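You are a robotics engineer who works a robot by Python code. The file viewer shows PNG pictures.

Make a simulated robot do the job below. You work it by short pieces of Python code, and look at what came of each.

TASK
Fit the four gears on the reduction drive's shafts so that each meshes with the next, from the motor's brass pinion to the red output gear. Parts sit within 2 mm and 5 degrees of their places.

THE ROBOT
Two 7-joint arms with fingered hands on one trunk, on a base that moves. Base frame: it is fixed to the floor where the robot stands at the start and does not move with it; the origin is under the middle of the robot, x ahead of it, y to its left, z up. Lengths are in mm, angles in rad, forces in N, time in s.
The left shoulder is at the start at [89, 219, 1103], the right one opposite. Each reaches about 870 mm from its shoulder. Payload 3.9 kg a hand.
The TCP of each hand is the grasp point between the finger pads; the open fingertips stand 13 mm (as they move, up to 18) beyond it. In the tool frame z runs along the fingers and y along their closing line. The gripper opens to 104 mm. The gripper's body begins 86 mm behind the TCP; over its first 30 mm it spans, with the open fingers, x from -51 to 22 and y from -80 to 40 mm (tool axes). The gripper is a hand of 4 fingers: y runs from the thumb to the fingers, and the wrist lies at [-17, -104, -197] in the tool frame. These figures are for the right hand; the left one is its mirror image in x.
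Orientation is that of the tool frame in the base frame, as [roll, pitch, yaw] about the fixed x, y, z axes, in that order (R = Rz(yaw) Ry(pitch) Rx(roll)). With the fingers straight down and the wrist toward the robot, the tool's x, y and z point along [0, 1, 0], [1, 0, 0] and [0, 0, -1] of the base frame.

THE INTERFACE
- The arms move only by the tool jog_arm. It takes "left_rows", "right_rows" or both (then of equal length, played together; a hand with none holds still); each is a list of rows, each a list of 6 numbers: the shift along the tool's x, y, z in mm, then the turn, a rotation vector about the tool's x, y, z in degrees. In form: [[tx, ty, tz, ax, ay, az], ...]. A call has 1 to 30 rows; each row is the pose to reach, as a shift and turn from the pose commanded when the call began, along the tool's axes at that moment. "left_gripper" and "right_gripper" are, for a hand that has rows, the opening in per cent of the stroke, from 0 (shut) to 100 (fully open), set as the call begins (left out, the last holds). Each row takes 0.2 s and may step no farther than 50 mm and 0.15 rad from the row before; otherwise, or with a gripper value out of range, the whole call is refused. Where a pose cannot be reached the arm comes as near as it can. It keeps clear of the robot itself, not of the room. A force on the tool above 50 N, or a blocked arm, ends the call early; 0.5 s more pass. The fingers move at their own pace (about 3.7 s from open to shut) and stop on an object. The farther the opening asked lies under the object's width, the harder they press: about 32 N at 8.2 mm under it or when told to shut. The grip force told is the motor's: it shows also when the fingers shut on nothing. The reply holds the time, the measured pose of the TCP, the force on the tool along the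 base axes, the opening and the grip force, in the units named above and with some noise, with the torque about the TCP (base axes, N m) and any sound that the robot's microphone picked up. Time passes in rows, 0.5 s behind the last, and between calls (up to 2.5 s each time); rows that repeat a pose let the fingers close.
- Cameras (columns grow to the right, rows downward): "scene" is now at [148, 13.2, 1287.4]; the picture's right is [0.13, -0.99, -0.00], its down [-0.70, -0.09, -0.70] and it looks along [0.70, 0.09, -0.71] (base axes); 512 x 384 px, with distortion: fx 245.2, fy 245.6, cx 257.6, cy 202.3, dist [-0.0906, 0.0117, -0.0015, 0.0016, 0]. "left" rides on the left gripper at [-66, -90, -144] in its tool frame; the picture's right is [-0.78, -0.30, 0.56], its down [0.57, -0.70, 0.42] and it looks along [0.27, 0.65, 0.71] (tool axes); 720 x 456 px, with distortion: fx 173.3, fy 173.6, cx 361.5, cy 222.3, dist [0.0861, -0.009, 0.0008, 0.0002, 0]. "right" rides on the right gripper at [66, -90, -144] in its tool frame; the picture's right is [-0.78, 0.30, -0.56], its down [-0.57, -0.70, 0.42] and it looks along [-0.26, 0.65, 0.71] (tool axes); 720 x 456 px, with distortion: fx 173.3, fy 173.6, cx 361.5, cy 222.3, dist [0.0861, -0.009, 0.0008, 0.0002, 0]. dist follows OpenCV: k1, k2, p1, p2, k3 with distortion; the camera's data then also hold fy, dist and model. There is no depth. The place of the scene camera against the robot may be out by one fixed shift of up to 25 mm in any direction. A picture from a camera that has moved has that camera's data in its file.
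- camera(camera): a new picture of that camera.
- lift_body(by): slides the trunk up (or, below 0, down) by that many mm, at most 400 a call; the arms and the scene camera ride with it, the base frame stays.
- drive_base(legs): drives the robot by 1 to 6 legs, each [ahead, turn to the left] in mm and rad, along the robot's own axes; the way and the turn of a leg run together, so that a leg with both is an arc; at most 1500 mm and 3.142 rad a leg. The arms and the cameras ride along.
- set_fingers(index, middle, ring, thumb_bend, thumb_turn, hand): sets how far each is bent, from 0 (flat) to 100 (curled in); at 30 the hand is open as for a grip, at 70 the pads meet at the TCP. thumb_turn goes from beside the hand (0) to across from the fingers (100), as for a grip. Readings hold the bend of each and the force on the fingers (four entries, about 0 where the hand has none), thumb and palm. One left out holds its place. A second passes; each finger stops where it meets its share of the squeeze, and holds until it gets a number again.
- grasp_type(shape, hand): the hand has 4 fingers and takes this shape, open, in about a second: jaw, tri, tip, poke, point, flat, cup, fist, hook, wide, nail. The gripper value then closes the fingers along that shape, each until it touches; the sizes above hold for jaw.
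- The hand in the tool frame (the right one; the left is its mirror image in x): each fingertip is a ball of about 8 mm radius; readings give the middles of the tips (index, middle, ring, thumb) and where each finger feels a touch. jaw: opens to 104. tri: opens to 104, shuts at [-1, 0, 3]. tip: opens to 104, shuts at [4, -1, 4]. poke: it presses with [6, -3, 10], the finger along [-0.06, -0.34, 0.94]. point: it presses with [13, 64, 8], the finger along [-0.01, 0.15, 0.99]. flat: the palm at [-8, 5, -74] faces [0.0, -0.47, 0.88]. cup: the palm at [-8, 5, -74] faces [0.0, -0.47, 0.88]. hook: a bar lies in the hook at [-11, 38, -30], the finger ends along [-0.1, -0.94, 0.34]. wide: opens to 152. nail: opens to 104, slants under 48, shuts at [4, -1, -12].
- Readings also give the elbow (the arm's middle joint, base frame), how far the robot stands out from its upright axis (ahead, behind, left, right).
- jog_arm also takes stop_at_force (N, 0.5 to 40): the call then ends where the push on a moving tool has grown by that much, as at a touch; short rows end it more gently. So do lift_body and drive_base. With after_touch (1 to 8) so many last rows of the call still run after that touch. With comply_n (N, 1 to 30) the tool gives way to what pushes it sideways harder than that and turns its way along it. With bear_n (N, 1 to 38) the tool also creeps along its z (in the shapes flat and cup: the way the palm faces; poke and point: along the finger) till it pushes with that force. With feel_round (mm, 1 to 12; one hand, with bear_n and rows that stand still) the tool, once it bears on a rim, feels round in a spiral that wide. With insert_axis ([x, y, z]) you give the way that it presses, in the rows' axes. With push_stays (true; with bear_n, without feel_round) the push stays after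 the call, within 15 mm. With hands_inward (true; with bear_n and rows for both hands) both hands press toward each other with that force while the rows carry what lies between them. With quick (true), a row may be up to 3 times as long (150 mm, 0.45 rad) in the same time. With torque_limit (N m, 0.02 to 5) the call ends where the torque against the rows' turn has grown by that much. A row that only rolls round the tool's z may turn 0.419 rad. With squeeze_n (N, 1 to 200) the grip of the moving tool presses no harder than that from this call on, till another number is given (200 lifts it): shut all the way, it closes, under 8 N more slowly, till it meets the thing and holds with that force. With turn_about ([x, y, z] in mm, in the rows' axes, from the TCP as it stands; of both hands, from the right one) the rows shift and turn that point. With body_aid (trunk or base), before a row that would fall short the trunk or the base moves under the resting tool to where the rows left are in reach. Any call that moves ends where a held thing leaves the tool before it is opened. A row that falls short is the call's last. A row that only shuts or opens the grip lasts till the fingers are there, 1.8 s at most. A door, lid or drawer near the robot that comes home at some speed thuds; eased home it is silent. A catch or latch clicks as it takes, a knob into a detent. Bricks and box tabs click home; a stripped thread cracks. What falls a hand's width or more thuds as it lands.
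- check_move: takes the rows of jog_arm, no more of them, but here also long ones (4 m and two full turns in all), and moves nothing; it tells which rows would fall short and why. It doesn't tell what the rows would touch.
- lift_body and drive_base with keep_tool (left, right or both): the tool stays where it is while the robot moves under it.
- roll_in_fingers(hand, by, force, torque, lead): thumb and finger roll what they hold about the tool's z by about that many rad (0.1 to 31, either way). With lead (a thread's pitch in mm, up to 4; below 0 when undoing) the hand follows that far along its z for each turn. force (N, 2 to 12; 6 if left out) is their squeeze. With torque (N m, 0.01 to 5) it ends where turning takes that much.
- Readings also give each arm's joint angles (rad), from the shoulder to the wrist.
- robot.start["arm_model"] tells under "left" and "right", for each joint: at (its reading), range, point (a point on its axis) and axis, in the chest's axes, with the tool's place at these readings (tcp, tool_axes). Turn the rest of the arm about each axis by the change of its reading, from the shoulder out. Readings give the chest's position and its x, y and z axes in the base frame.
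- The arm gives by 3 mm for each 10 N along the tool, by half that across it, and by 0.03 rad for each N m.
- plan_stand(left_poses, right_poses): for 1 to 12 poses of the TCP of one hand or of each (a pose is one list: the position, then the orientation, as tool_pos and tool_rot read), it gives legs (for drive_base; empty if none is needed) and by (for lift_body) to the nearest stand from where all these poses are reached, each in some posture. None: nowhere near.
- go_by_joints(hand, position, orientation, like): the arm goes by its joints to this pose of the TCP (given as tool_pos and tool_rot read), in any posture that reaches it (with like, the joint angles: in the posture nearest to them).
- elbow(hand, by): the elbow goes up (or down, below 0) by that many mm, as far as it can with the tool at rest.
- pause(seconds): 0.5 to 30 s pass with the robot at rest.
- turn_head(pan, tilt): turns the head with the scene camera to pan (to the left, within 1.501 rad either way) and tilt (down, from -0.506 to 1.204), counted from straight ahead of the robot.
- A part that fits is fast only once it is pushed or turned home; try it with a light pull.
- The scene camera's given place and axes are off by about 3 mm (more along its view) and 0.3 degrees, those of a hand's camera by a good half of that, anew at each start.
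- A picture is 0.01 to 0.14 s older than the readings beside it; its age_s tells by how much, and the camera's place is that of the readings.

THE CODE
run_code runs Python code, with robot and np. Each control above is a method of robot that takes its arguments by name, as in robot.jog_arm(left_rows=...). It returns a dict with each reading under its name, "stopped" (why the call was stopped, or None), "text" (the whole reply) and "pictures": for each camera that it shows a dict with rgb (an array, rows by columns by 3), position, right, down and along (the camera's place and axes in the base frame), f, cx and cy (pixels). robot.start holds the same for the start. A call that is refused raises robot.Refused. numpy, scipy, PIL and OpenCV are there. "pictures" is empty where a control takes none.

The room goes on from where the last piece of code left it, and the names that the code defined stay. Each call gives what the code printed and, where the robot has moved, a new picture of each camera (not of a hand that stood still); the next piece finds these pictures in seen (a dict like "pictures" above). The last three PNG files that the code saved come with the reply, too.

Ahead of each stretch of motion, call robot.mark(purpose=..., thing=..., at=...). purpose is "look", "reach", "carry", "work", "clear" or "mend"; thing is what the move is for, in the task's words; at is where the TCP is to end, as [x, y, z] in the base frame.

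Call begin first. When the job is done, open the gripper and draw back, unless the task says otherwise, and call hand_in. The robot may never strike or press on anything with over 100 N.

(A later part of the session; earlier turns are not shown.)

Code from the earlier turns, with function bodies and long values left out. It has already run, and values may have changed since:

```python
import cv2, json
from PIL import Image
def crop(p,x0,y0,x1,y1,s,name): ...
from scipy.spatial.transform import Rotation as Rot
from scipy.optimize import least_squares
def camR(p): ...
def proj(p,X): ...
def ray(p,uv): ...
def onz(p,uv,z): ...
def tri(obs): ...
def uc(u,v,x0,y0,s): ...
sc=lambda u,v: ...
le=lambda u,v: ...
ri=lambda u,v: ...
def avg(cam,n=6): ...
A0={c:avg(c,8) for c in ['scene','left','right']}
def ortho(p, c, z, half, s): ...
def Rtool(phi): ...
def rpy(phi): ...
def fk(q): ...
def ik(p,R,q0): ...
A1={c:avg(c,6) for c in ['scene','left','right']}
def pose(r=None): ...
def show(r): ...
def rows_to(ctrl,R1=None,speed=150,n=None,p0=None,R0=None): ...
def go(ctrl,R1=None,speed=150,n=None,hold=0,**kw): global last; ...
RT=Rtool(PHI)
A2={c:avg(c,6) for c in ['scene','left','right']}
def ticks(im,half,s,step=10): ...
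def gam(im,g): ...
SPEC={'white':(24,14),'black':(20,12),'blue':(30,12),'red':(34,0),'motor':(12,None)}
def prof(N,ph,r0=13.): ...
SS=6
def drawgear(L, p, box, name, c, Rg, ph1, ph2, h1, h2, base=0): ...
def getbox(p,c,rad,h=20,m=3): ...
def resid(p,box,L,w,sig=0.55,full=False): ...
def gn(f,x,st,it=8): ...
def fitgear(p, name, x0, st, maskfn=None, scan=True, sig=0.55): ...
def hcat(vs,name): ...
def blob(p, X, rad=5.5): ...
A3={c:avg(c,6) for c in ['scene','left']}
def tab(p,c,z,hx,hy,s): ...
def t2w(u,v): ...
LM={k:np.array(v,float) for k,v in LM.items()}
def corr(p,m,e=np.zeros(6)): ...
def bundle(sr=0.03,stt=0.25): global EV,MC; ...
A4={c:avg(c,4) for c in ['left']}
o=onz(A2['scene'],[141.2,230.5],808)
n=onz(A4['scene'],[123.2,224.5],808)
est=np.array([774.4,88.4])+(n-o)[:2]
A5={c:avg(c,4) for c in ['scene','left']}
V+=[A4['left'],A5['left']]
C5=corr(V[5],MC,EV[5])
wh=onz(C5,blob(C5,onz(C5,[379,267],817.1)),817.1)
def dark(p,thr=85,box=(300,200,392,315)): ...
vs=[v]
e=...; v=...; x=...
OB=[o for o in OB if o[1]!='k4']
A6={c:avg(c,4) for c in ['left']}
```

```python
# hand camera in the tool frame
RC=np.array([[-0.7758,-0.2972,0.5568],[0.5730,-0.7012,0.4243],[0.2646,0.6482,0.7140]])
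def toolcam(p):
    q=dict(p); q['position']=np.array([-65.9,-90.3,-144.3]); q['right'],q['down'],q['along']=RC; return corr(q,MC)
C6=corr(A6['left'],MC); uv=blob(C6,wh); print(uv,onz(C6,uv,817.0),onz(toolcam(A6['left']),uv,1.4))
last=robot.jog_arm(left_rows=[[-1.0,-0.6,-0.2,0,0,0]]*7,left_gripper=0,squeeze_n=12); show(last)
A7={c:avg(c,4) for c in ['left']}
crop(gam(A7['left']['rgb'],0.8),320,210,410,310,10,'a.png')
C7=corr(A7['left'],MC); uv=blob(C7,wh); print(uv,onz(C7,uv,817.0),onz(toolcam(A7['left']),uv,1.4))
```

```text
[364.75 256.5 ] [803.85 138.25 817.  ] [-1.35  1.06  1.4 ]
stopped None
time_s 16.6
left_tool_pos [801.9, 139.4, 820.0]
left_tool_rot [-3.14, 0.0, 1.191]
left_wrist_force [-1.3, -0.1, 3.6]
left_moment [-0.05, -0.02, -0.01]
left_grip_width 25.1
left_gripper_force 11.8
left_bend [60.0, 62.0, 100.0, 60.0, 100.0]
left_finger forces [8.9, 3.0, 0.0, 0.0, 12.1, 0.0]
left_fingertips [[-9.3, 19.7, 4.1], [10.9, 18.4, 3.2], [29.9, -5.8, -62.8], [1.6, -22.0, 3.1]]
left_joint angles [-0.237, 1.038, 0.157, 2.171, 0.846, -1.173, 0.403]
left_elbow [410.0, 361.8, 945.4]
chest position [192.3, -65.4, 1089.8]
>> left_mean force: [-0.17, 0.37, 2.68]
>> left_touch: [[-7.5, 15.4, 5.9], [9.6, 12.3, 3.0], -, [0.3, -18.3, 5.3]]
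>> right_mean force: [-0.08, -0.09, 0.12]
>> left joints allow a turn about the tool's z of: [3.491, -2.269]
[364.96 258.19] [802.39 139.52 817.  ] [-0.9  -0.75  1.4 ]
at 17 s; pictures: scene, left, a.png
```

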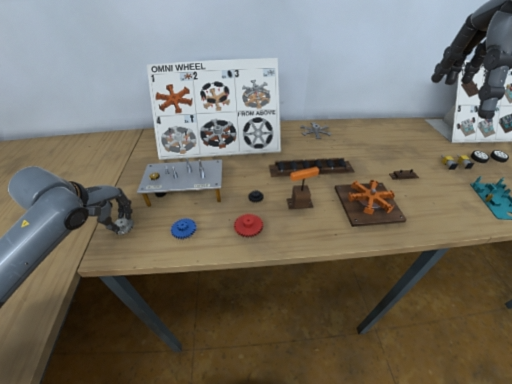

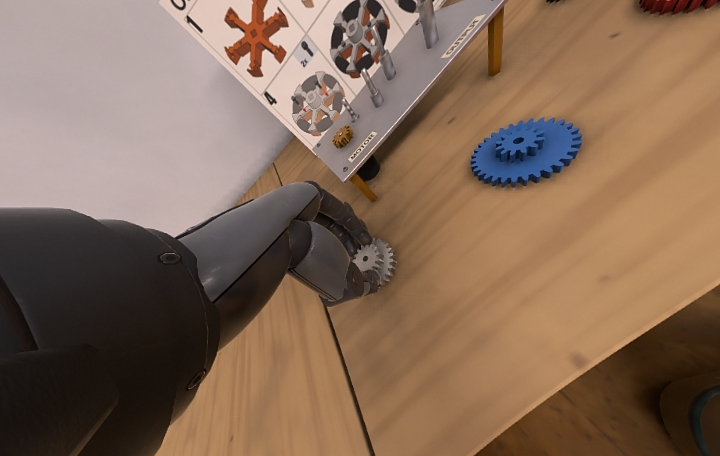

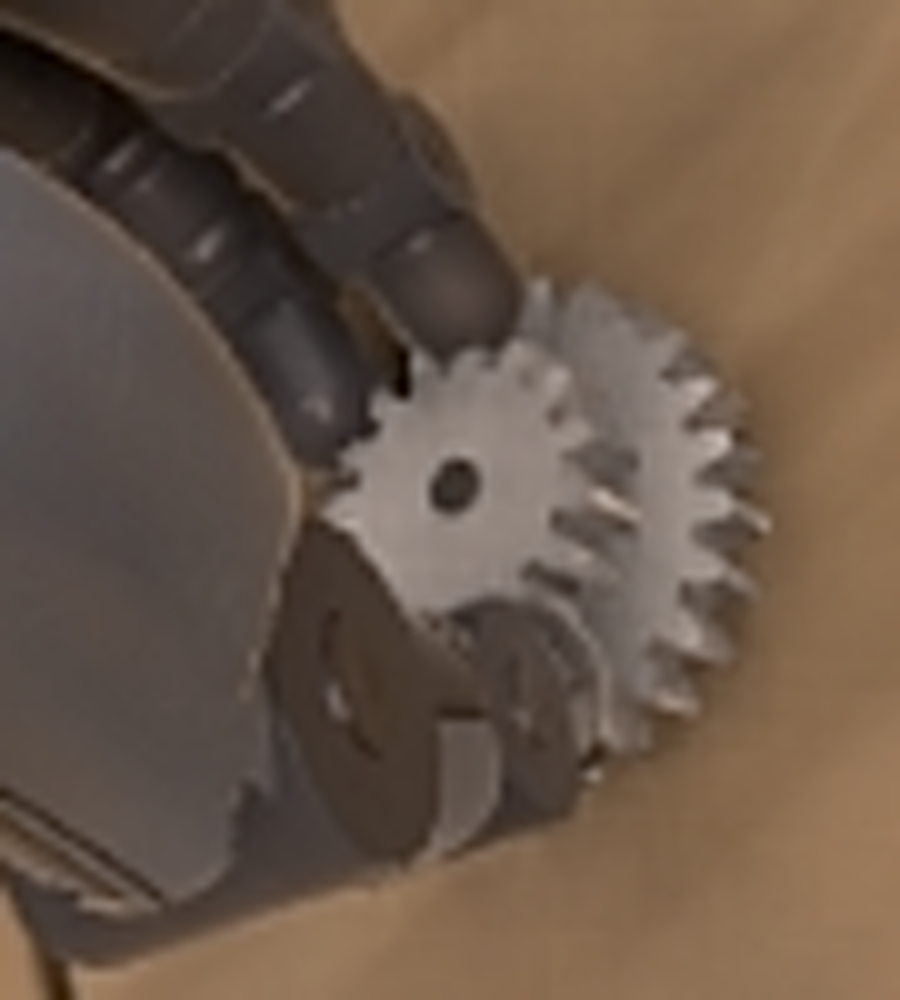

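```python
man={2:(320,110,7,{'s1':(328,574),'s2':(424,509),'s3':(459,345),'s4':(632,213)}),
3:(300,50,8,{'s1':(195,800),'s2':(304,658),'s3':(363,403),'s4':(587,105)}),
5:(330,5,7,{'s1':(195,845),'s2':(332,685),'s3':(391,427),'s4':(672,80),'mot':(172,1048)}),
1:(330,245,10,{'s4':(550,398)})}
for i,(x0,y0,s,d) in man.items():
    for k,uv in d.items(): OB.append((i,k,uc(*uv,x0,y0,s),0.3))
LM.update(s1=np.array([916,10,886.]),s2=np.array([891,-12,896.]),s3=np.array([905,-50,906.]),s4=np.array([873,-84,916.]))
bundle(0.03,0.4)
CT=np.array([-65.9,-90.3,-144.3])
u,s_,vt=np.linalg.svd(RC); RC=u@vt
def campose(p):
    R=camR(p).T@RC; return p['position']-R@CT,R
for A in (A0,A1,A2,A3,A4,A5,A6,A7):
    p,R=campose(A['left']); print(p,np.degrees(Rot.from_matrix(R@RT.T).as_rotvec()))
robot.mark(purpose='carry',thing='white gear',at=[LM['s1'][0],LM['s1'][1],882])
tg=LM['s1']+RT@[28,0,-52]
show(go([[802,139,935],[850,95,945],tg],RT,speed=130))
A8={c:avg(c,4) for c in ['left','scene']}
crop(gam(A8['left']['rgb'],0.8),330,150,510,320,7,'a.png')
```

```text
mount [-0.04 -0.01  0.05  0.75 -0.59 -0.31] [0.06 0.09 0.08 1.45 1.43 1.74] cost 24.060513481467254 90
[[ 0.01  0.01  0.01  0.12  0.    0.3 ]
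 [ 0.01  0.01  0.   -0.15  0.   -0.13]
 [-0.02 -0.    0.02 -0.39 -0.31 -1.38]
 [ 0.01 -0.   -0.01  0.18  0.56  0.15]
 [-0.    0.01 -0.01 -0.13 -0.04  0.65]
 [-0.01 -0.02 -0.02  0.42 -0.17 -0.12]]
black [ 824.19 -220.84  816.62] [1.31 1.45 1.96] [0.01, 0.03, 0.07, 0.03]
blue [756.41 -16.64 817.07] [1.34 1.38 1.95] [0.06, 0.08, 0.24, 0.05, 0.07, 0.16]
cBR [ 944.7  -146.83  859.8 ] [1.72 1.67 2.26] [0.18, 0.08, 0.09]
cFL [856.37  90.06 859.24] [1.71 1.71 2.52] [0.1, 0.08]
cFR [ 822.59 -127.37  860.03] [1.37 1.48 1.98] [0.08, 0.23, 0.2, 0.14]
k1 [842.5  -53.   798.83] [1.33 1.42 1.94] [0.14, 0.06, 0.04, 0.04, 0.04, 0.07]
k2 [ 759.91 -133.96  798.79] [1.29 1.39 1.94] [0.06, 0.05, 0.1, 0.06, 0.02, 0.11]
k3 [654.88 -43.98 798.83] [1.3  1.33 1.94] [0.03, 0.07, 0.01, 0.03, 0.04]
k5 [ 923.11 -208.79  798.82] [1.38 1.51 1.94] [0.13, 0.03, 0.1]
k6 [ 872.99 -268.82  798.79] [1.36 1.48 1.94] [0.25, 0.07, 0.14, 0.08]
mot [902.95  43.95 873.45] [1.58 1.51 2.01] [0.17, 0.34, 0.34, 0.25, 0.19]
red [ 727.54 -178.42  820.61] [1.28 1.36 1.94] [0.1, 0.04, 0.05, 0.01]
s1 [917.32  11.59 886.1 ] [2.05 1.59 2.09] [0.16, 0.15, 0.22]
s2 [892.31 -12.18 895.71] [1.81 1.58 2.03] [0.32, 0.2, 0.2]
s3 [907.05 -50.85 905.9 ] [1.77 1.64 2.  ] [0.14, 0.3, 0.18]
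s4 [875.43 -86.32 915.12] [1.43 1.51 1.94] [0.48, 0.26, 0.14, 0.37]
white [774.12  88.46 816.94] [1.44 1.43 2.07] [0.08, 0.03, 0.06]
[ 586.38  154.49 1143.36] [-0.01  0.07 22.03]
[ 797.05 -139.2  1141.91] [0.07 0.12 0.34]
[772.52  90.84 958.45] [0.09 0.05 0.34]
[773.76  89.18 848.24] [ 0.03 -0.07 -0.19]
[771.78  88.09 817.58] [-0.02  0.   -0.18]
[804.96 138.19 851.34] [-0.04 -0.03 -0.15]
[803.91 140.03 817.66] [-0.1   0.05  0.37]
[802.27 139.79 819.95] [-0.12 -0.06  0.38]
stopped None
time_s 19.7
left_tool_pos [927.4, 37.8, 936.8]
left_tool_rot [-3.141, -0.002, 1.184]
left_wrist_force [-0.7, 0.2, -0.2]
left_moment [-0.01, 0.02, 0.02]
left_grip_width 24.2
left_gripper_force 11.7
left_bend [60.0, 62.0, 100.0, 60.0, 100.0]
left_finger forces [7.0, 3.0, 0.0, 0.0, 10.0, 0.0]
left_fingertips [[-9.3, 19.7, 4.1], [11.2, 18.4, 2.8], [29.8, -4.7, -63.4], [1.6, -22.0, 3.1]]
left_joint angles [0.597, 1.1, -0.29, 1.758, 0.97, -1.356, 0.473]
left_elbow [571.6, 280.9, 1006.4]
chest position [192.9, -65.4, 1089.8]
>> left_touch: [[-9.1, 15.1, 5.2], [10.2, 12.8, 3.9], -, [-0.1, -17.2, 5.5]]
>> left joints allow a turn about the tool's z of: [1.745, -2.618]
at 20 s; pictures: scene, left, a.png
```

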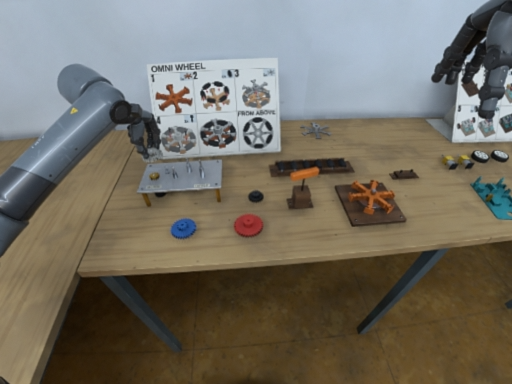

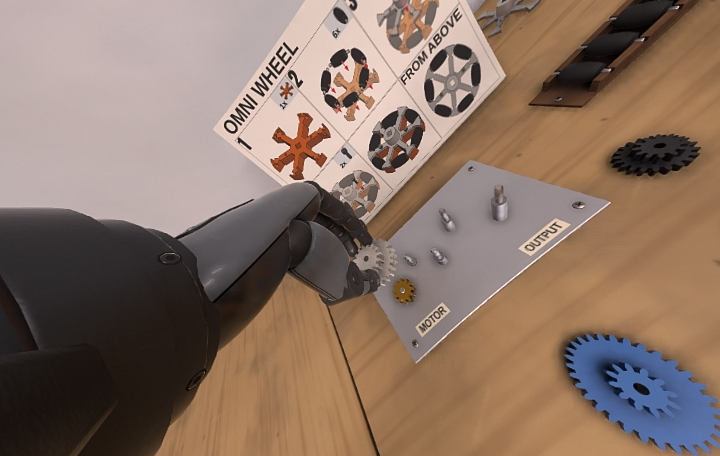

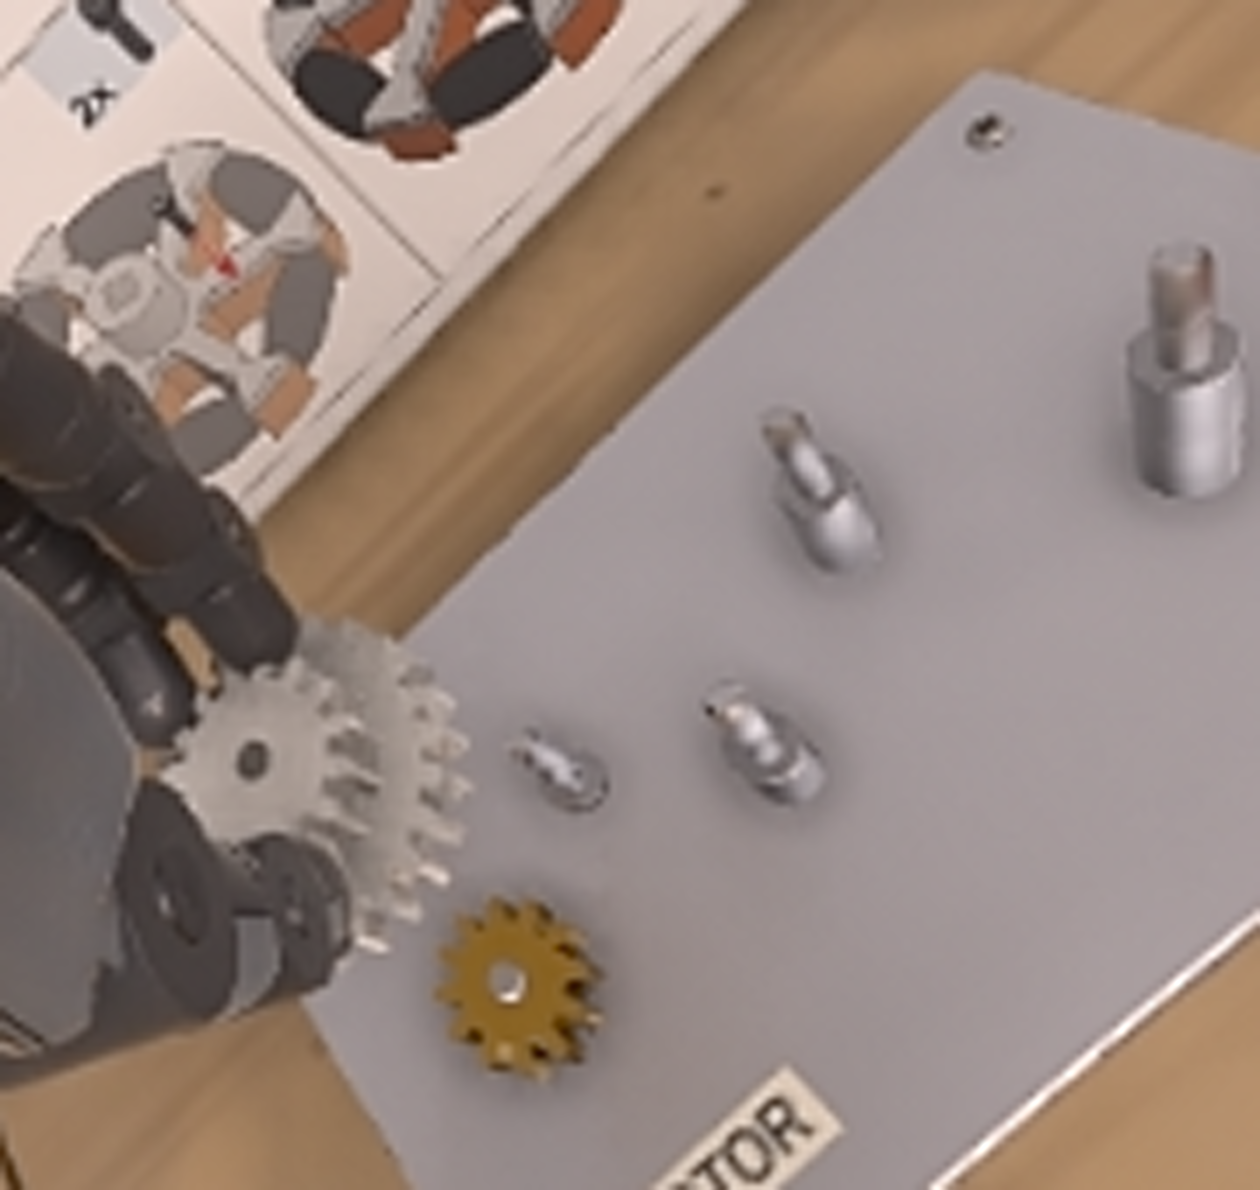

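```python
V.append(A8['left']); i=len(V)-1
for k,uv in {'s1':(530,750),'s2':(728,704),'s3':(785,430),'s4':(1181,268),'mot':(505,981),'cBR':(983,66)}.items(): OB.append((i,k,uc(*uv,330,150,7),0.3))
for k in ['blue','black','k2','k5']: OB.append((i,k,blob(V[i],LM[k]),0.2))
bundle(0.03,0.7)
C8=corr(V[i],MC,EV[i]); print(campose(V[i])[0], 'tcp by landmarks',C8['position']-campose(V[i])[1]@toolcam(V[i])['position'])
ch=['mot','s1','s2','s3','s4']
print([np.linalg.norm((LM[a]-LM[b])[:2]).round(2) for a,b in zip(ch,ch[1:])])
def drawgear(L,p,box,name,c,Rg,ph1,ph2,h1,h2,base=0):
    def px(xy,z):
        X=np.c_[xy,np.full(len(xy),z)]@Rg.T+c
        return np.round(((proj(p,X)-box[:2]+0.5)*SS-0.5)*16).astype(np.int32)
    def prism(xy,z0,z1,ls,lt):
        a=px(xy,z0);b=px(xy,z1)
        Q=np.stack([a,np.roll(a,-1,0),np.roll(b,-1,0),b],1)
        e=np.roll(xy,-1,0)-xy; n=np.stack([e[:,1],-e[:,0]],1); cam=(Rg.T@(p['position']-c))[:2]; d=cam-(xy+e/2)
        ang=(np.arctan2(n[:,1],n[:,0])-np.arctan2(cam[1],cam[0])+np.pi)%(2*np.pi)-np.pi
        lab=np.clip(np.floor(ang/0.7+2.5),0,4).astype(int)
        for j in np.argsort(-np.linalg.norm(d,axis=1)):
            if n[j]@d[j]>0: cv2.fillConvexPoly(L,Q[j],int(ls+lab[j]),8,4)
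        cv2.fillPoly(L,[b],lt,8,4)
    N1,N2=SPEC[name]
    prism(prof(N1,ph1),0,h1,base+6,base+1)
    if N2 is not None:
        rr=(N2 or 12)
        cv2.fillPoly(L,[px(prof(0,0,min(rr+11,N1-3)),h1)],base+5,8,4)
        cv2.fillPoly(L,[px(prof(0,0,min(rr+5,N1-5)),h1)],base+4,8,4)
        prism(prof(N2,ph2),h1,h2,base+11,base+2)
        cv2.fillPoly(L,[px(prof(0,0,3.0),h2)],base+3,8,4)
    else: cv2.fillPoly(L,[px(prof(0,0,3),h1+2)],base+3,8,4)
def handcam(p):
    # camera in a world-parallel frame at the TCP (nominal orientation RT)
    q=toolcam(p); R=camR(q)@RT.T; q['position']=RT@q['position']; q['right'],q['down'],q['along']=R; return q
vs=[]
x,e,v=fitgear(C8,'motor',[*LM['mot'][:2],862,0,0,9,18,0,0],[.3,.3,0,.02,0,.3,0,0,0]);print('motor',x[:3],np.degrees(x[3]),x[5],e);vs.append(v);XM=x
for A in (A6,A7,A8):
    H=handcam(A['left']); m=dark(H,105)
    x,e,v=fitgear(H,'white',[0,0,-20,0,0,8,18,0,0],[.3,.3,.3,.01,.02,0,0,0,0],m);print(x[:3],np.degrees(x[3:5]),e)
    x,e,v=fitgear(H,'white',x,[.3,.3,.3,.01,.02,0,0,.01,.01],m,scan=False);print('  tilt',x[:3],np.degrees(x[[3,4,7,8]]),e);vs.append(v)
    uv=blob(H,np.array([0,0,-2.]));print('  hole',uv,onz(H,uv,-2))
hcat(vs,'a.png')
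def overlay(p,box,s,curves,name,g=0.8):
    im=cv2.resize(gam(p['rgb'][box[1]:box[3],box[0]:box[2]],g),None,fx=s,fy=s,interpolation=cv2.INTER_CUBIC)
    for X in curves:
        uv=np.round(((proj(p,X)-box[:2]+.5)*s-.5)*16).astype(np.int32); cv2.polylines(im,[uv],True,(0,255,0),1,cv2.LINE_AA,4)
    Image.fromarray(im).save(name)
def circ(c,z,r): return np.c_[prof(0,0,r)+np.array(c[:2]),np.full(48,z)]
cs=[]
for j,k in enumerate(ch[1:]): cs+=[circ(LM[k],860,6),circ(LM[k],862+10*j,6),circ(LM[k],LM[k][2],3)]
overlay(C8,np.array([390,175,520,280]),10,cs,'b.png')
```

```text
code9:91: RuntimeWarning: invalid value encountered in scalar divide
  u,v=(w*U).sum()/w.sum(),(w*V).sum()/w.sum()
numpy/_core/fromnumeric.py:3860: RuntimeWarning: Mean of empty slice.
  return _methods._mean(a, axis=axis, dtype=dtype,
numpy/_core/_methods.py:144: RuntimeWarning: invalid value encountered in scalar divide
  ret = ret.dtype.type(ret / rcount)
Traceback (most recent call last):
  File "code20", line 4, in <module>
    for k in ['blue','black','k2','k5']: OB.append((i,k,blob(V[i],LM[k]),0.2))
                                                        ~~~~^^^^^^^^^^^^
  File "code9", line 90, in blob
    d=np.hypot(U-u,V-v); bg=np.median(im[(d>4.5)&(d<6.5)]); w=np.clip(bg-im-0.15*(bg-im[d<3].min()),0,None)*(d<rad)
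                                                                                     ~~~~~~~~~~~^^
ValueError: zero-size array to reduction operation minimum which has no identity
at 20 s; pictures: none, as the robot has not moved
```

```python
print([(o[1],o[2]) for o in OB if o[0]==6], proj(V[6],[LM['k2'],LM['k5']]))
i=6
OB.append((i,'k5',blob(V[i],LM['k5']),0.2))
bundle(0.03,0.7)
C8=corr(V[i],MC,EV[i]); print(campose(V[i])[0], 'tcp by landmarks',C8['position']-campose(V[i])[1]@toolcam(V[i])['position'])
ch=['mot','s1','s2','s3','s4']
print([np.linalg.norm((LM[a]-LM[b])[:2]).round(2) for a,b in zip(ch,ch[1:])])
def drawgear(L,p,box,name,c,Rg,ph1,ph2,h1,h2,base=0):
    def px(xy,z):
        X=np.c_[xy,np.full(len(xy),z)]@Rg.T+c
        return np.round(((proj(p,X)-box[:2]+0.5)*SS-0.5)*16).astype(np.int32)
    def prism(xy,z0,z1,ls,lt):
        a=px(xy,z0);b=px(xy,z1)
        Q=np.stack([a,np.roll(a,-1,0),np.roll(b,-1,0),b],1)
        e=np.roll(xy,-1,0)-xy; n=np.stack([e[:,1],-e[:,0]],1); cam=(Rg.T@(p['position']-c))[:2]; d=cam-(xy+e/2)
        ang=(np.arctan2(n[:,1],n[:,0])-np.arctan2(cam[1],cam[0])+np.pi)%(2*np.pi)-np.pi
        lab=np.clip(np.floor(ang/0.7+2.5),0,4).astype(int)
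        for j in np.argsort(-np.linalg.norm(d,axis=1)):
            if n[j]@d[j]>0: cv2.fillConvexPoly(L,Q[j],int(ls+lab[j]),8,4)
        cv2.fillPoly(L,[b],lt,8,4)
    N1,N2=SPEC[name]
    prism(prof(N1,ph1),0,h1,base+6,base+1)
    if N2 is not None:
        rr=(N2 or 12)
        cv2.fillPoly(L,[px(prof(0,0,min(rr+11,N1-3)),h1)],base+5,8,4)
        cv2.fillPoly(L,[px(prof(0,0,min(rr+5,N1-5)),h1)],base+4,8,4)
        prism(prof(N2,ph2),h1,h2,base+11,base+2)
        cv2.fillPoly(L,[px(prof(0,0,3.0),h2)],base+3,8,4)
    else: cv2.fillPoly(L,[px(prof(0,0,3),h1+2)],base+3,8,4)
def handcam(p):
    # camera in a world-parallel frame at the TCP (nominal orientation RT)
    q=toolcam(p); R=camR(q)@RT.T; q['position']=RT@q['position']; q['right'],q['down'],q['along']=R; return q
def overlay(p,box,s,curves,name,g=0.8):
    box=np.array(box)
    im=cv2.resize(gam(p['rgb'][box[1]:box[3],box[0]:box[2]],g),None,fx=s,fy=s,interpolation=cv2.INTER_CUBIC)
    for X in curves:
        uv=np.round(((proj(p,X)-box[:2]+.5)*s-.5)*16).astype(np.int32); cv2.polylines(im,[uv],True,(0,255,0),1,cv2.LINE_AA,4)
    Image.fromarray(im).save(name)
def circ(c,z,r): return np.c_[prof(0,0,r)+np.array(c[:2]),np.full(48,z)]
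vs=[]
x,e,v=fitgear(C8,'motor',[*LM['mot'][:2],862,0,0,9,18,0,0],[.3,.3,0,.02,0,.3,0,0,0]);print('motor',x[:3],np.degrees(x[3]),x[5],e);vs.append(v);XM=x
for A in (A6,A7,A8):
    H=handcam(A['left']); m=dark(H,105)
    x,e,v=fitgear(H,'white',[0,0,-20,0,0,8,18,0,0],[.3,.3,.3,.01,.02,0,0,0,0],m);print(x[:3],np.degrees(x[3:5]),e)
    x,e,v=fitgear(H,'white',x,[.3,.3,.3,.01,.02,0,0,.01,.01],m,scan=False);print('  tilt',x[:3],np.degrees(x[[3,4,7,8]]),e);vs.append(v)
    uv=blob(H,np.array([0,0,-2.]));print('  hole',uv,onz(H,uv,-2))
hcat(vs,'a.png')
cs=[]
for j,k in enumerate(ch[1:]): cs+=[circ(LM[k],860,6),circ(LM[k],862+10*j,6),circ(LM[k],LM[k][2],3)]
overlay(C8,[390,175,520,280],10,cs,'b.png')
```

```text
[('s1', array([405.29, 256.71])), ('s2', array([433.57, 250.14])), ('s3', array([441.71, 211.  ])), ('s4', array([498.29, 187.86])), ('mot', array([401.71, 289.71])), ('cBR', array([470., 159.])), ('blue', array([640.68, 388.44])), ('black', array([659.56, 145.19]))] [[722.88 262.68]
 [518.54 154.83]]
mount [-0.06 -0.06  0.03  0.53 -0.5  -0.16] [0.08 0.09 0.09 1.54 1.52 1.82] cost 27.120558230196384 108
[[ 0.    0.01  0.01  0.1  -0.08  0.49]
 [ 0.    0.    0.   -0.16 -0.25 -0.26]
 [-0.02 -0.    0.01 -0.51 -0.51 -1.46]
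 [-0.   -0.01 -0.01  0.23  0.53  0.25]
 [-0.    0.   -0.   -0.03 -0.12  0.76]
 [-0.01 -0.02 -0.01  0.42 -0.25  0.03]
 [ 0.03  0.02  0.    0.04  0.66 -0.16]]
black [ 824.1  -220.98  816.64] [1.55 1.57 1.99] [0.03, 0.11, 0.04, 0.1, 0.12]
blue [756.74 -16.83 816.59] [1.54 1.51 1.97] [0.05, 0.08, 0.23, 0.06, 0.06, 0.22, 0.06]
cBR [ 944.4  -147.16  860.33] [1.74 1.75 2.18] [0.32, 0.11, 0.17, 0.22]
cFL [856.72  89.88 858.99] [1.87 1.82 2.53] [0.09, 0.07]
cFR [ 822.79 -127.63  859.83] [1.59 1.6  2.01] [0.1, 0.23, 0.17, 0.14]
k1 [842.75 -53.19 798.56] [1.57 1.55 1.98] [0.11, 0.04, 0.07, 0.05, 0.04, 0.03]
k2 [ 760.04 -134.21  798.52] [1.52 1.53 1.98] [0.06, 0.04, 0.12, 0.08, 0.02, 0.15]
k3 [654.96 -44.04 798.57] [1.51 1.49 1.98] [0.04, 0.09, 0.03, 0.03, 0.04]
k5 [ 923.23 -209.29  798.57] [1.62 1.63 1.98] [0.14, 0.06, 0.05, 0.11]
k6 [ 873.1  -269.31  798.54] [1.61 1.63 1.98] [0.23, 0.06, 0.12, 0.09]
mot [903.73  43.84 873.  ] [1.68 1.63 2.  ] [0.21, 0.41, 0.32, 0.27, 0.11, 0.16]
red [ 727.58 -178.64  820.46] [1.5  1.5  1.98] [0.08, 0.05, 0.01, 0.02]
s1 [918.55  11.   885.36] [1.71 1.63 2.  ] [0.24, 0.04, 0.29, 0.28]
s2 [893.32 -12.67 895.15] [1.65 1.61 1.98] [0.35, 0.19, 0.17, 0.08]
s3 [907.18 -50.91 905.77] [1.65 1.62 1.97] [0.25, 0.28, 0.13, 0.05]
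s4 [875.6  -86.1  915.07] [1.6  1.6  1.95] [0.75, 0.19, 0.08, 0.45, 0.74]
white [774.46  88.43 816.62] [1.63 1.58 2.09] [0.04, 0.01, 0.03]
[929.06  36.95 936.38] tcp by landmarks [928.64  37.44 936.19]
[np.float64(36.03), np.float64(34.6), np.float64(40.68), np.float64(47.28)]
motor [904.82  44.34 862.  ] 21.22999534996289 6.547905192176333 10.430442319248446
[ -2.35  -2.52 -15.92] [12.14 20.17] 2.9901369622769924
  tilt [ -2.35  -2.52 -15.92] [12.14 20.17  0.    0.  ] 2.962487536516727
  hole [364.75 256.5 ] [ 0.77 -1.68 -2.  ]
[ -2.64  -1.09 -17.62] [ 8.77 18.77] 2.865866280405221
  tilt [ -2.64  -1.09 -17.62] [ 8.77 18.77  0.    0.  ] 2.9138693916213048
  hole [364.96 258.19] [-0.74 -0.59 -2.  ]
[ -6.15  -2.02 -13.85] [12.67  6.12] 11.002741812682745
  tilt [-13.7   -2.36  -8.95] [16.09  4.49  1.24 13.46] 12.029723627168787
  hole [365.63 258.23] [-1.45 -1.06 -2.  ]
at 20 s; pictures: a.png, b.png
```

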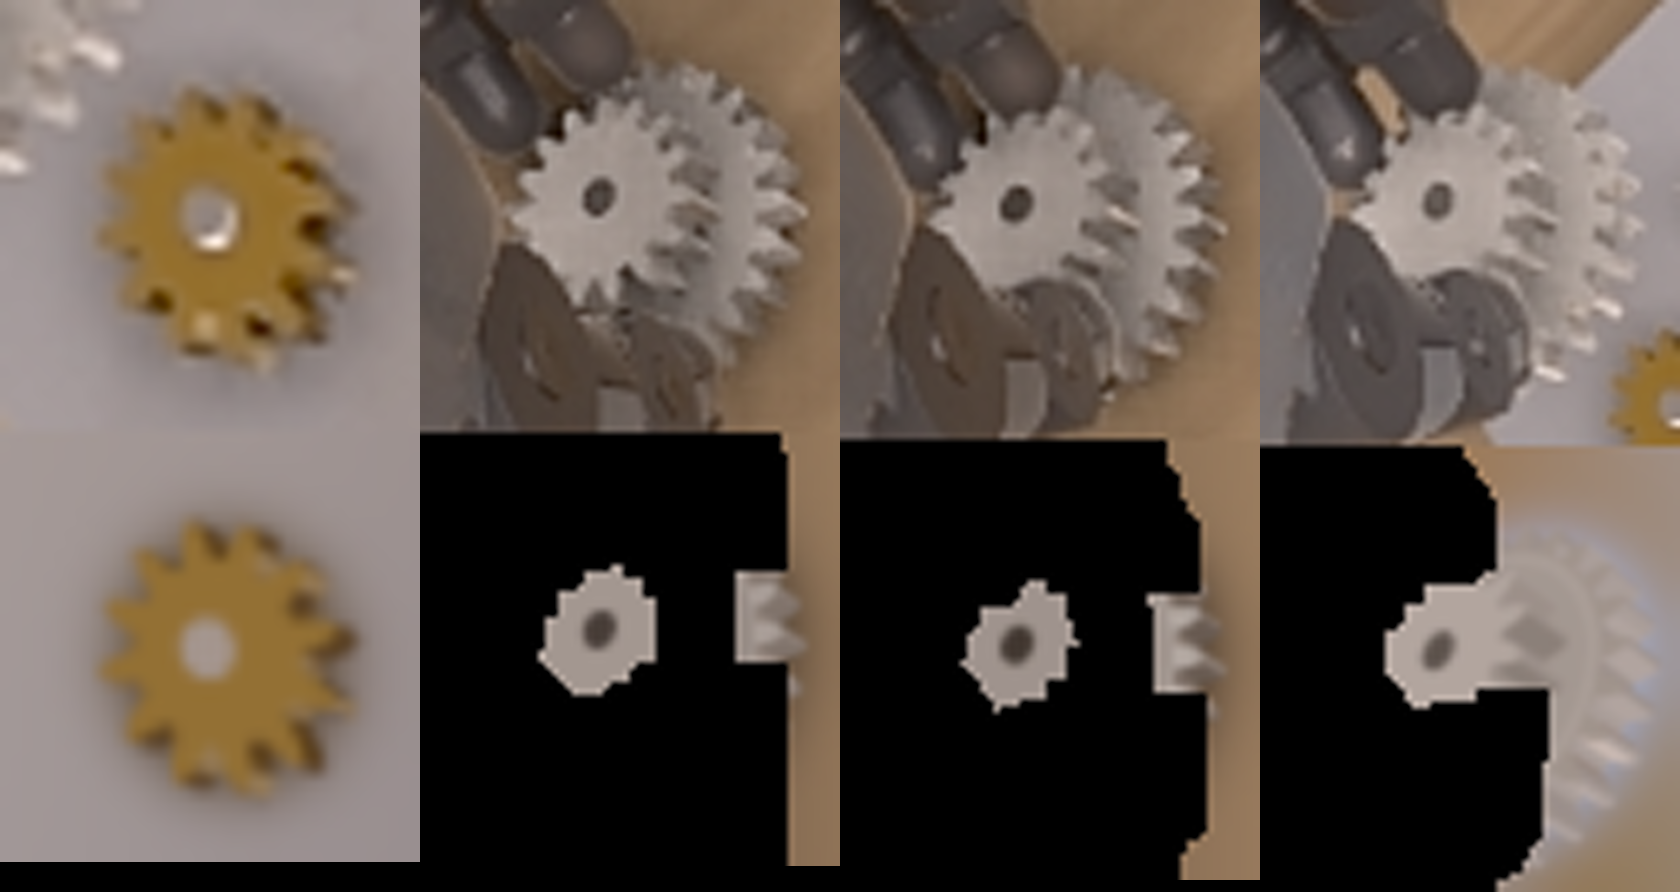

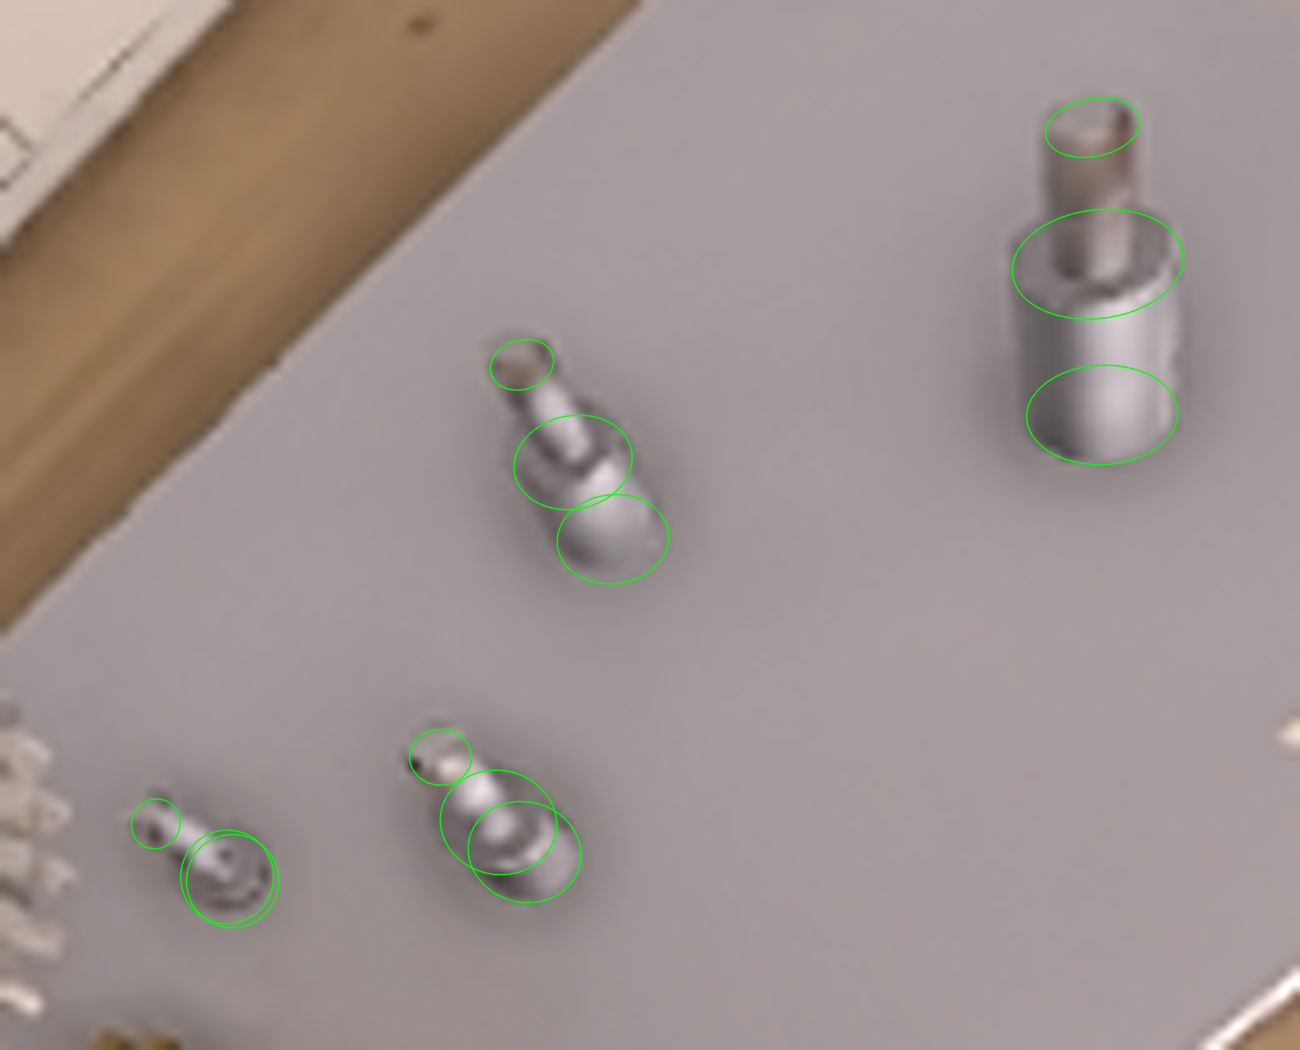

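```python
def polymask(pts,x0,y0,s):
    m=np.zeros((456,720),np.uint8); cv2.fillPoly(m,[np.round([uc(u,v,x0,y0,s) for u,v in pts]).astype(np.int32)],1); return m
def pnp(p,obs,sr=0.03,stt=0.7):
    def f(e):
        C=corr(p,MC,e); return np.r_[((proj(C,[o[0] for o in obs])-[o[1] for o in obs])/0.15).ravel(),e/([sr]*3+[stt]*3)]
    s=least_squares(f,np.zeros(6),loss='soft_l1',f_scale=2); C=corr(p,MC,s.x); T=toolcam(p); R=camR(C).T@camR(T)
    return C,C['position']-R@T['position'],R,s.fun[:-6]*0.15
for A in (A6,A7):
    p=A['left']; C,t,R,res=pnp(p,[(LM[k],blob(p,LM[k])) for k in ['k1','k2','blue']]); print(t,res)
    print(' hole world',onz(C,blob(C,wh),816.6))
m=polymask([(320,480),(390,410),(430,380),(520,360),(550,250),(700,250),(820,400),(820,700),(660,800),(630,640),(540,570),(420,590)],320,210,10)
vs=[]
for A in (A6,A7,A8):
    H=handcam(A['left']); h=onz(H,blob(H,np.array([0,0,-2.])),-2)
    mm=m.copy()
    if A is A8: mm[:243]=0; mm[275:,392:]=0
    x,e,v=fitgear(H,'white',[h[0],h[1],-20,0,0,8,18,0,0],[.3,.3,0,.01,.02,0,0,0,0],mm);print(h,x[:3],np.degrees(x[3:5]),e)
    x,e,v=fitgear(H,'white',x,[.3,.3,0,.01,.02,0,0,.01,.01],mm,scan=False);print('  tilt',x[:3],np.degrees(x[[3,4,7,8]]),e);vs.append(v)
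    x,e,v=fitgear(H,'white',x,[.3,.3,.3,.01,.02,0,0,.01,.01],mm,scan=False);print('  z',x[:3],np.degrees(x[[3,4,7,8]]),e)
hcat(vs,'a.png')
hcat([cv2.resize(gam(A['left']['rgb'][230:295,345:405],0.8),None,fx=13,fy=13,interpolation=cv2.INTER_CUBIC) for A in (A7,A8)],'b.png')
```

```text
[804.65 140.42 817.6 ] [-0.04 -0.04  0.02  0.04 -0.02 -0.02]
 hole world [804.68 138.56 816.6 ]
[802.84 139.63 819.46] [-0.02  0.03  0.03  0.09 -0.01 -0.12]
 hole world [802.74 139.2  816.6 ]
[ 0.77 -1.68 -2.  ] [  0.15  -2.16 -20.  ] [12.48 11.04] 7.5932574124514725
  tilt [  0.51  -1.93 -20.  ] [12.74 11.32  0.7  -1.06] 7.576572622007026
  z [ -2.15  -2.39 -15.66] [12.57 10.83  1.56 -1.94] 7.0660267447757645
[-0.74 -0.59 -2.  ] [ -0.88  -1.15 -20.  ] [7.39 3.81] 7.526634818891047
  tilt [ -0.9   -1.16 -20.  ] [7.34 3.73 0.06 0.19] 7.508474391224579
  z [ -1.01  -1.15 -19.75] [ 7.39  3.96  0.15 -0.09] 7.478511120098256
[-1.45 -1.06 -2.  ] [ -1.47  -1.38 -20.  ] [5.68 4.04] 7.306593828741595
  tilt [ -2.13  -2.16 -20.  ] [ 4.52  3.61 -2.82  1.93] 7.142575838036262
  z [ -2.64  -2.05 -19.57] [ 4.49  3.74 -2.26  2.6 ] 7.128993999770166
at 20 s; pictures: a.png, b.png
```

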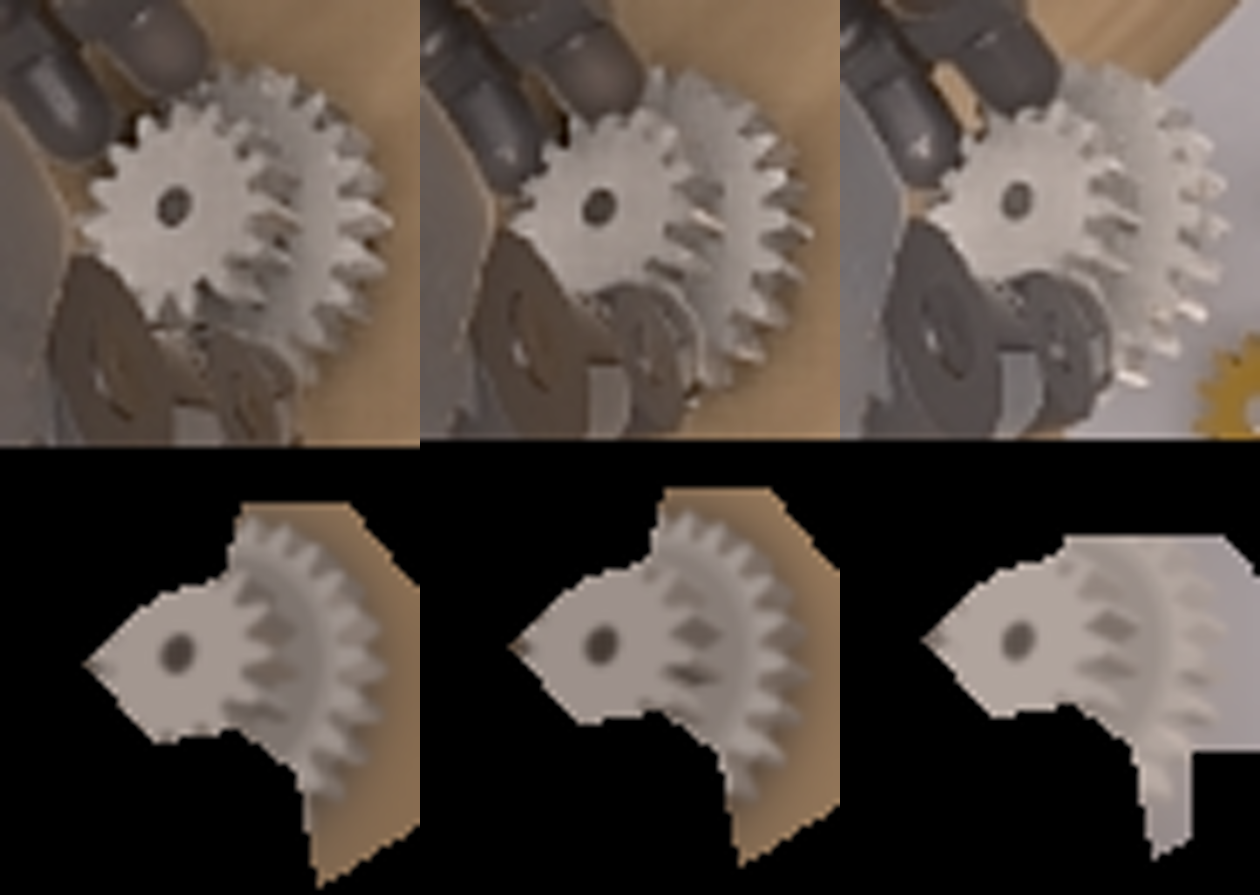

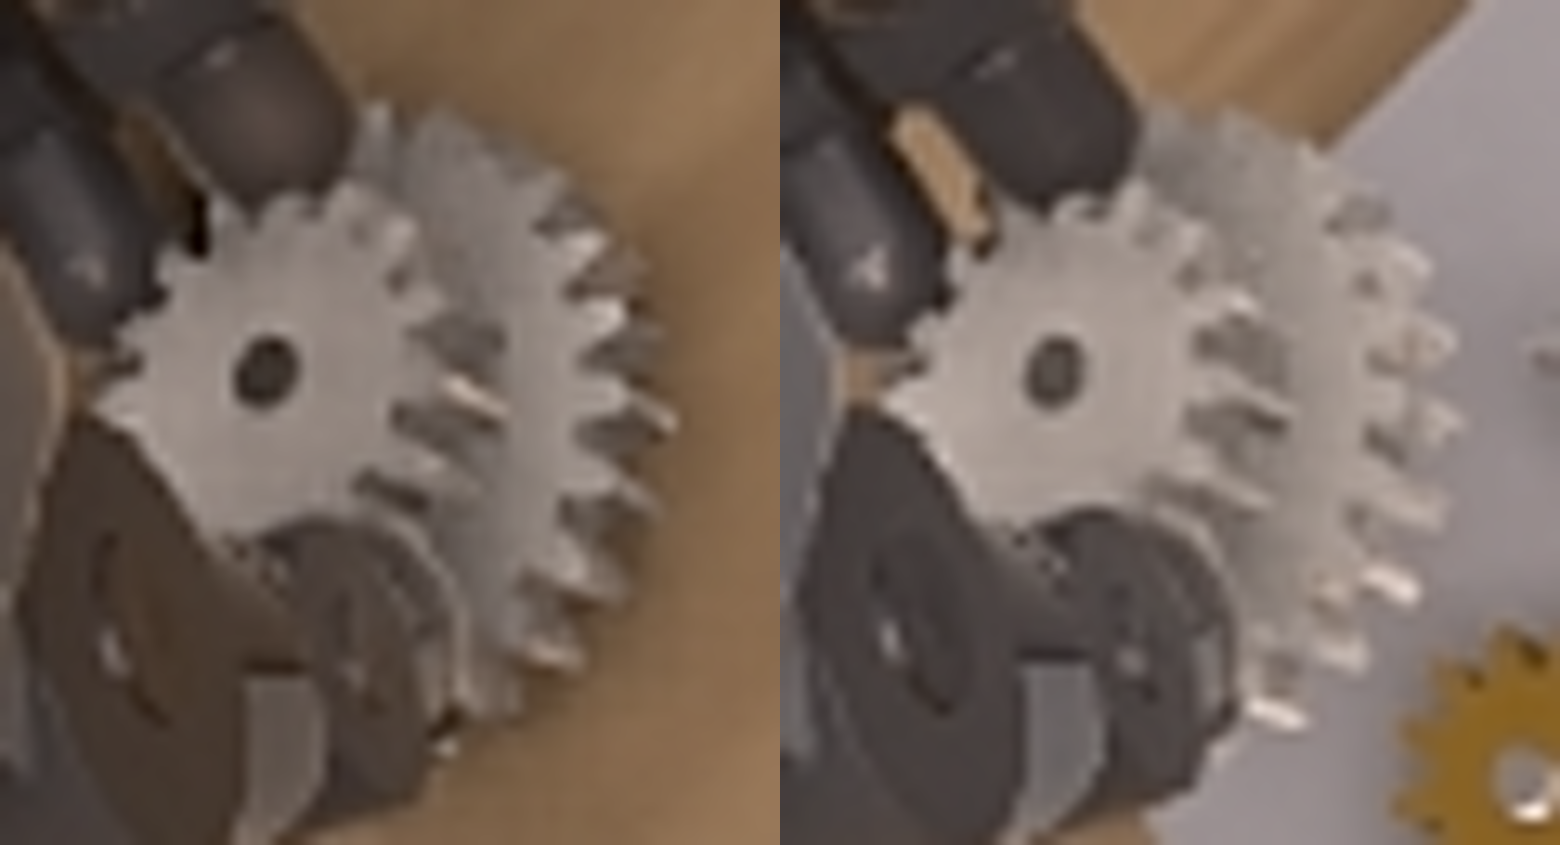

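```python
def gofrom(p0,R0,ctrl,R1=None,speed=150,n=None,hold=0,**kw):
    global last
    rows=rows_to(ctrl,R1,speed,n,p0,R0); rows+=[rows[-1]]*hold
    last=robot.jog_arm(left_rows=rows,**kw); return last
# plate marks as templates for later localisation
PM={'out':onz(C8,[544,236],860),'mtr':onz(C8,[433,319],860),'FR':onz(C8,[579,206],860),'FL':onz(C8,[415,343],860),'BR':onz(C8,[470.5,168.5],860)}
def match(p,X,half=13,ref=None):
    ref=ref or C8; s=4
    T=ortho(ref,X[:2],X[2],half,s).astype(np.float32); I=ortho(p,X[:2],X[2],half+5,s).astype(np.float32)
    T=cv2.GaussianBlur(T,(0,0),2.5); I=cv2.GaussianBlur(I,(0,0),2.5)
    M=cv2.matchTemplate(I,T,cv2.TM_CCOEFF_NORMED); M2=cv2.resize(M,None,fx=8,fy=8,interpolation=cv2.INTER_CUBIC)
    v,u=np.unravel_index(M2.argmax(),M2.shape); u=((u+.5)/8-.5)/s-5; v=((v+.5)/8-.5)/s-5
    return proj(p,[X[0]-v,X[1]-u,X[2]])[0],M.max()
def locate(p,holes=(),verbose=True):
    q=corr(p,MC); obs=[];nm=[]
    for k,X in PM.items():
        uv,sc_=match(q,X,16 if k in('out','mtr') else 13)
        if sc_>0.8 and 5<uv[0]<715 and 5<uv[1]<450: obs.append((X,uv));nm.append((k,round(float(sc_),2)))
    for k in holes:
        uv=proj(q,LM[k])[0]
        if 15<uv[0]<705 and 15<uv[1]<441: obs.append((LM[k],blob(q,LM[k])));nm.append(k)
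    C,t,R,res=pnp(p,obs)
    if verbose: print('located',t,'yaw',np.degrees(Rot.from_matrix(R@Rtool(0).T).as_rotvec()),nm,res)
    return C,t,R
C,t,R=locate(A8['left'],['blue','black'])
Rn=Rtool(-26.5); tg=LM['s1'][:2]+[0.75,0.95]
show(gofrom(t,R,[[*tg,934],[*tg,914]],Rn,speed=60))
A9={c:avg(c,4) for c in ['left','scene']}
C,t,R=locate(A9['left'],['blue','black']); print(tg)
H=handcam(A9['left']);print(blob(H,np.array([0,0,-2.])))
crop(gam(A9['left']['rgb'],0.8),330,200,450,320,8,'a.png')
crop(A9['scene'],130,130,230,210,10,'b.png')
```

```text
located [928.6   37.58 936.17] yaw [  0.2   -0.06 -22.15] [('out', 0.99), ('mtr', 0.99), ('FR', 0.99), ('FL', 0.99), ('BR', 1.0), 'blue', 'black'] [-0.01 -0.03  0.01  0.    0.07 -0.06  0.03  0.07 -0.05 -0.01  0.02  0.01 -0.1   0.04]
stopped None
time_s 21.1
left_tool_pos [919.2, 11.9, 914.5]
left_tool_rot [3.141, 0.008, 1.112]
left_wrist_force [0.8, -0.3, -0.6]
left_moment [0.01, 0.0, -0.06]
left_grip_width 23.9
left_gripper_force 12.4
left_bend [60.0, 63.0, 100.0, 60.0, 100.0]
left_finger forces [7.0, 2.9, 0.0, 0.0, 9.7, 0.0]
left_fingertips [[-9.3, 19.7, 4.1], [10.7, 17.5, 3.6], [30.1, -3.9, -64.6], [0.4, -21.9, 2.7]]
left_joint angles [0.581, 1.061, -0.321, 1.777, 0.958, -1.316, 0.449]
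left_elbow [567.1, 275.6, 991.3]
chest position [192.9, -65.3, 1089.8]
>> left_touch: [[-8.9, 15.2, 5.0], [10.4, 13.0, 4.1], -, [-0.6, -17.5, 5.2]]
>> left joints allow a turn about the tool's z of: [1.745, -2.618]
located [920.29  11.62 913.65] yaw [ -0.37   0.01 -26.23] [('out', 0.99), ('mtr', 0.96), ('FR', 0.99), ('FL', 0.97), ('BR', 0.97), 'blue', 'black'] [ 0.14 -0.    0.06 -0.02 -0.1  -0.05 -0.02 -0.07  0.01 -0.03  0.1   0.05 -0.19  0.11]
[919.3   11.95]
[366.03 258.24]
at 21 s; pictures: scene, left, a.png, b.png
```

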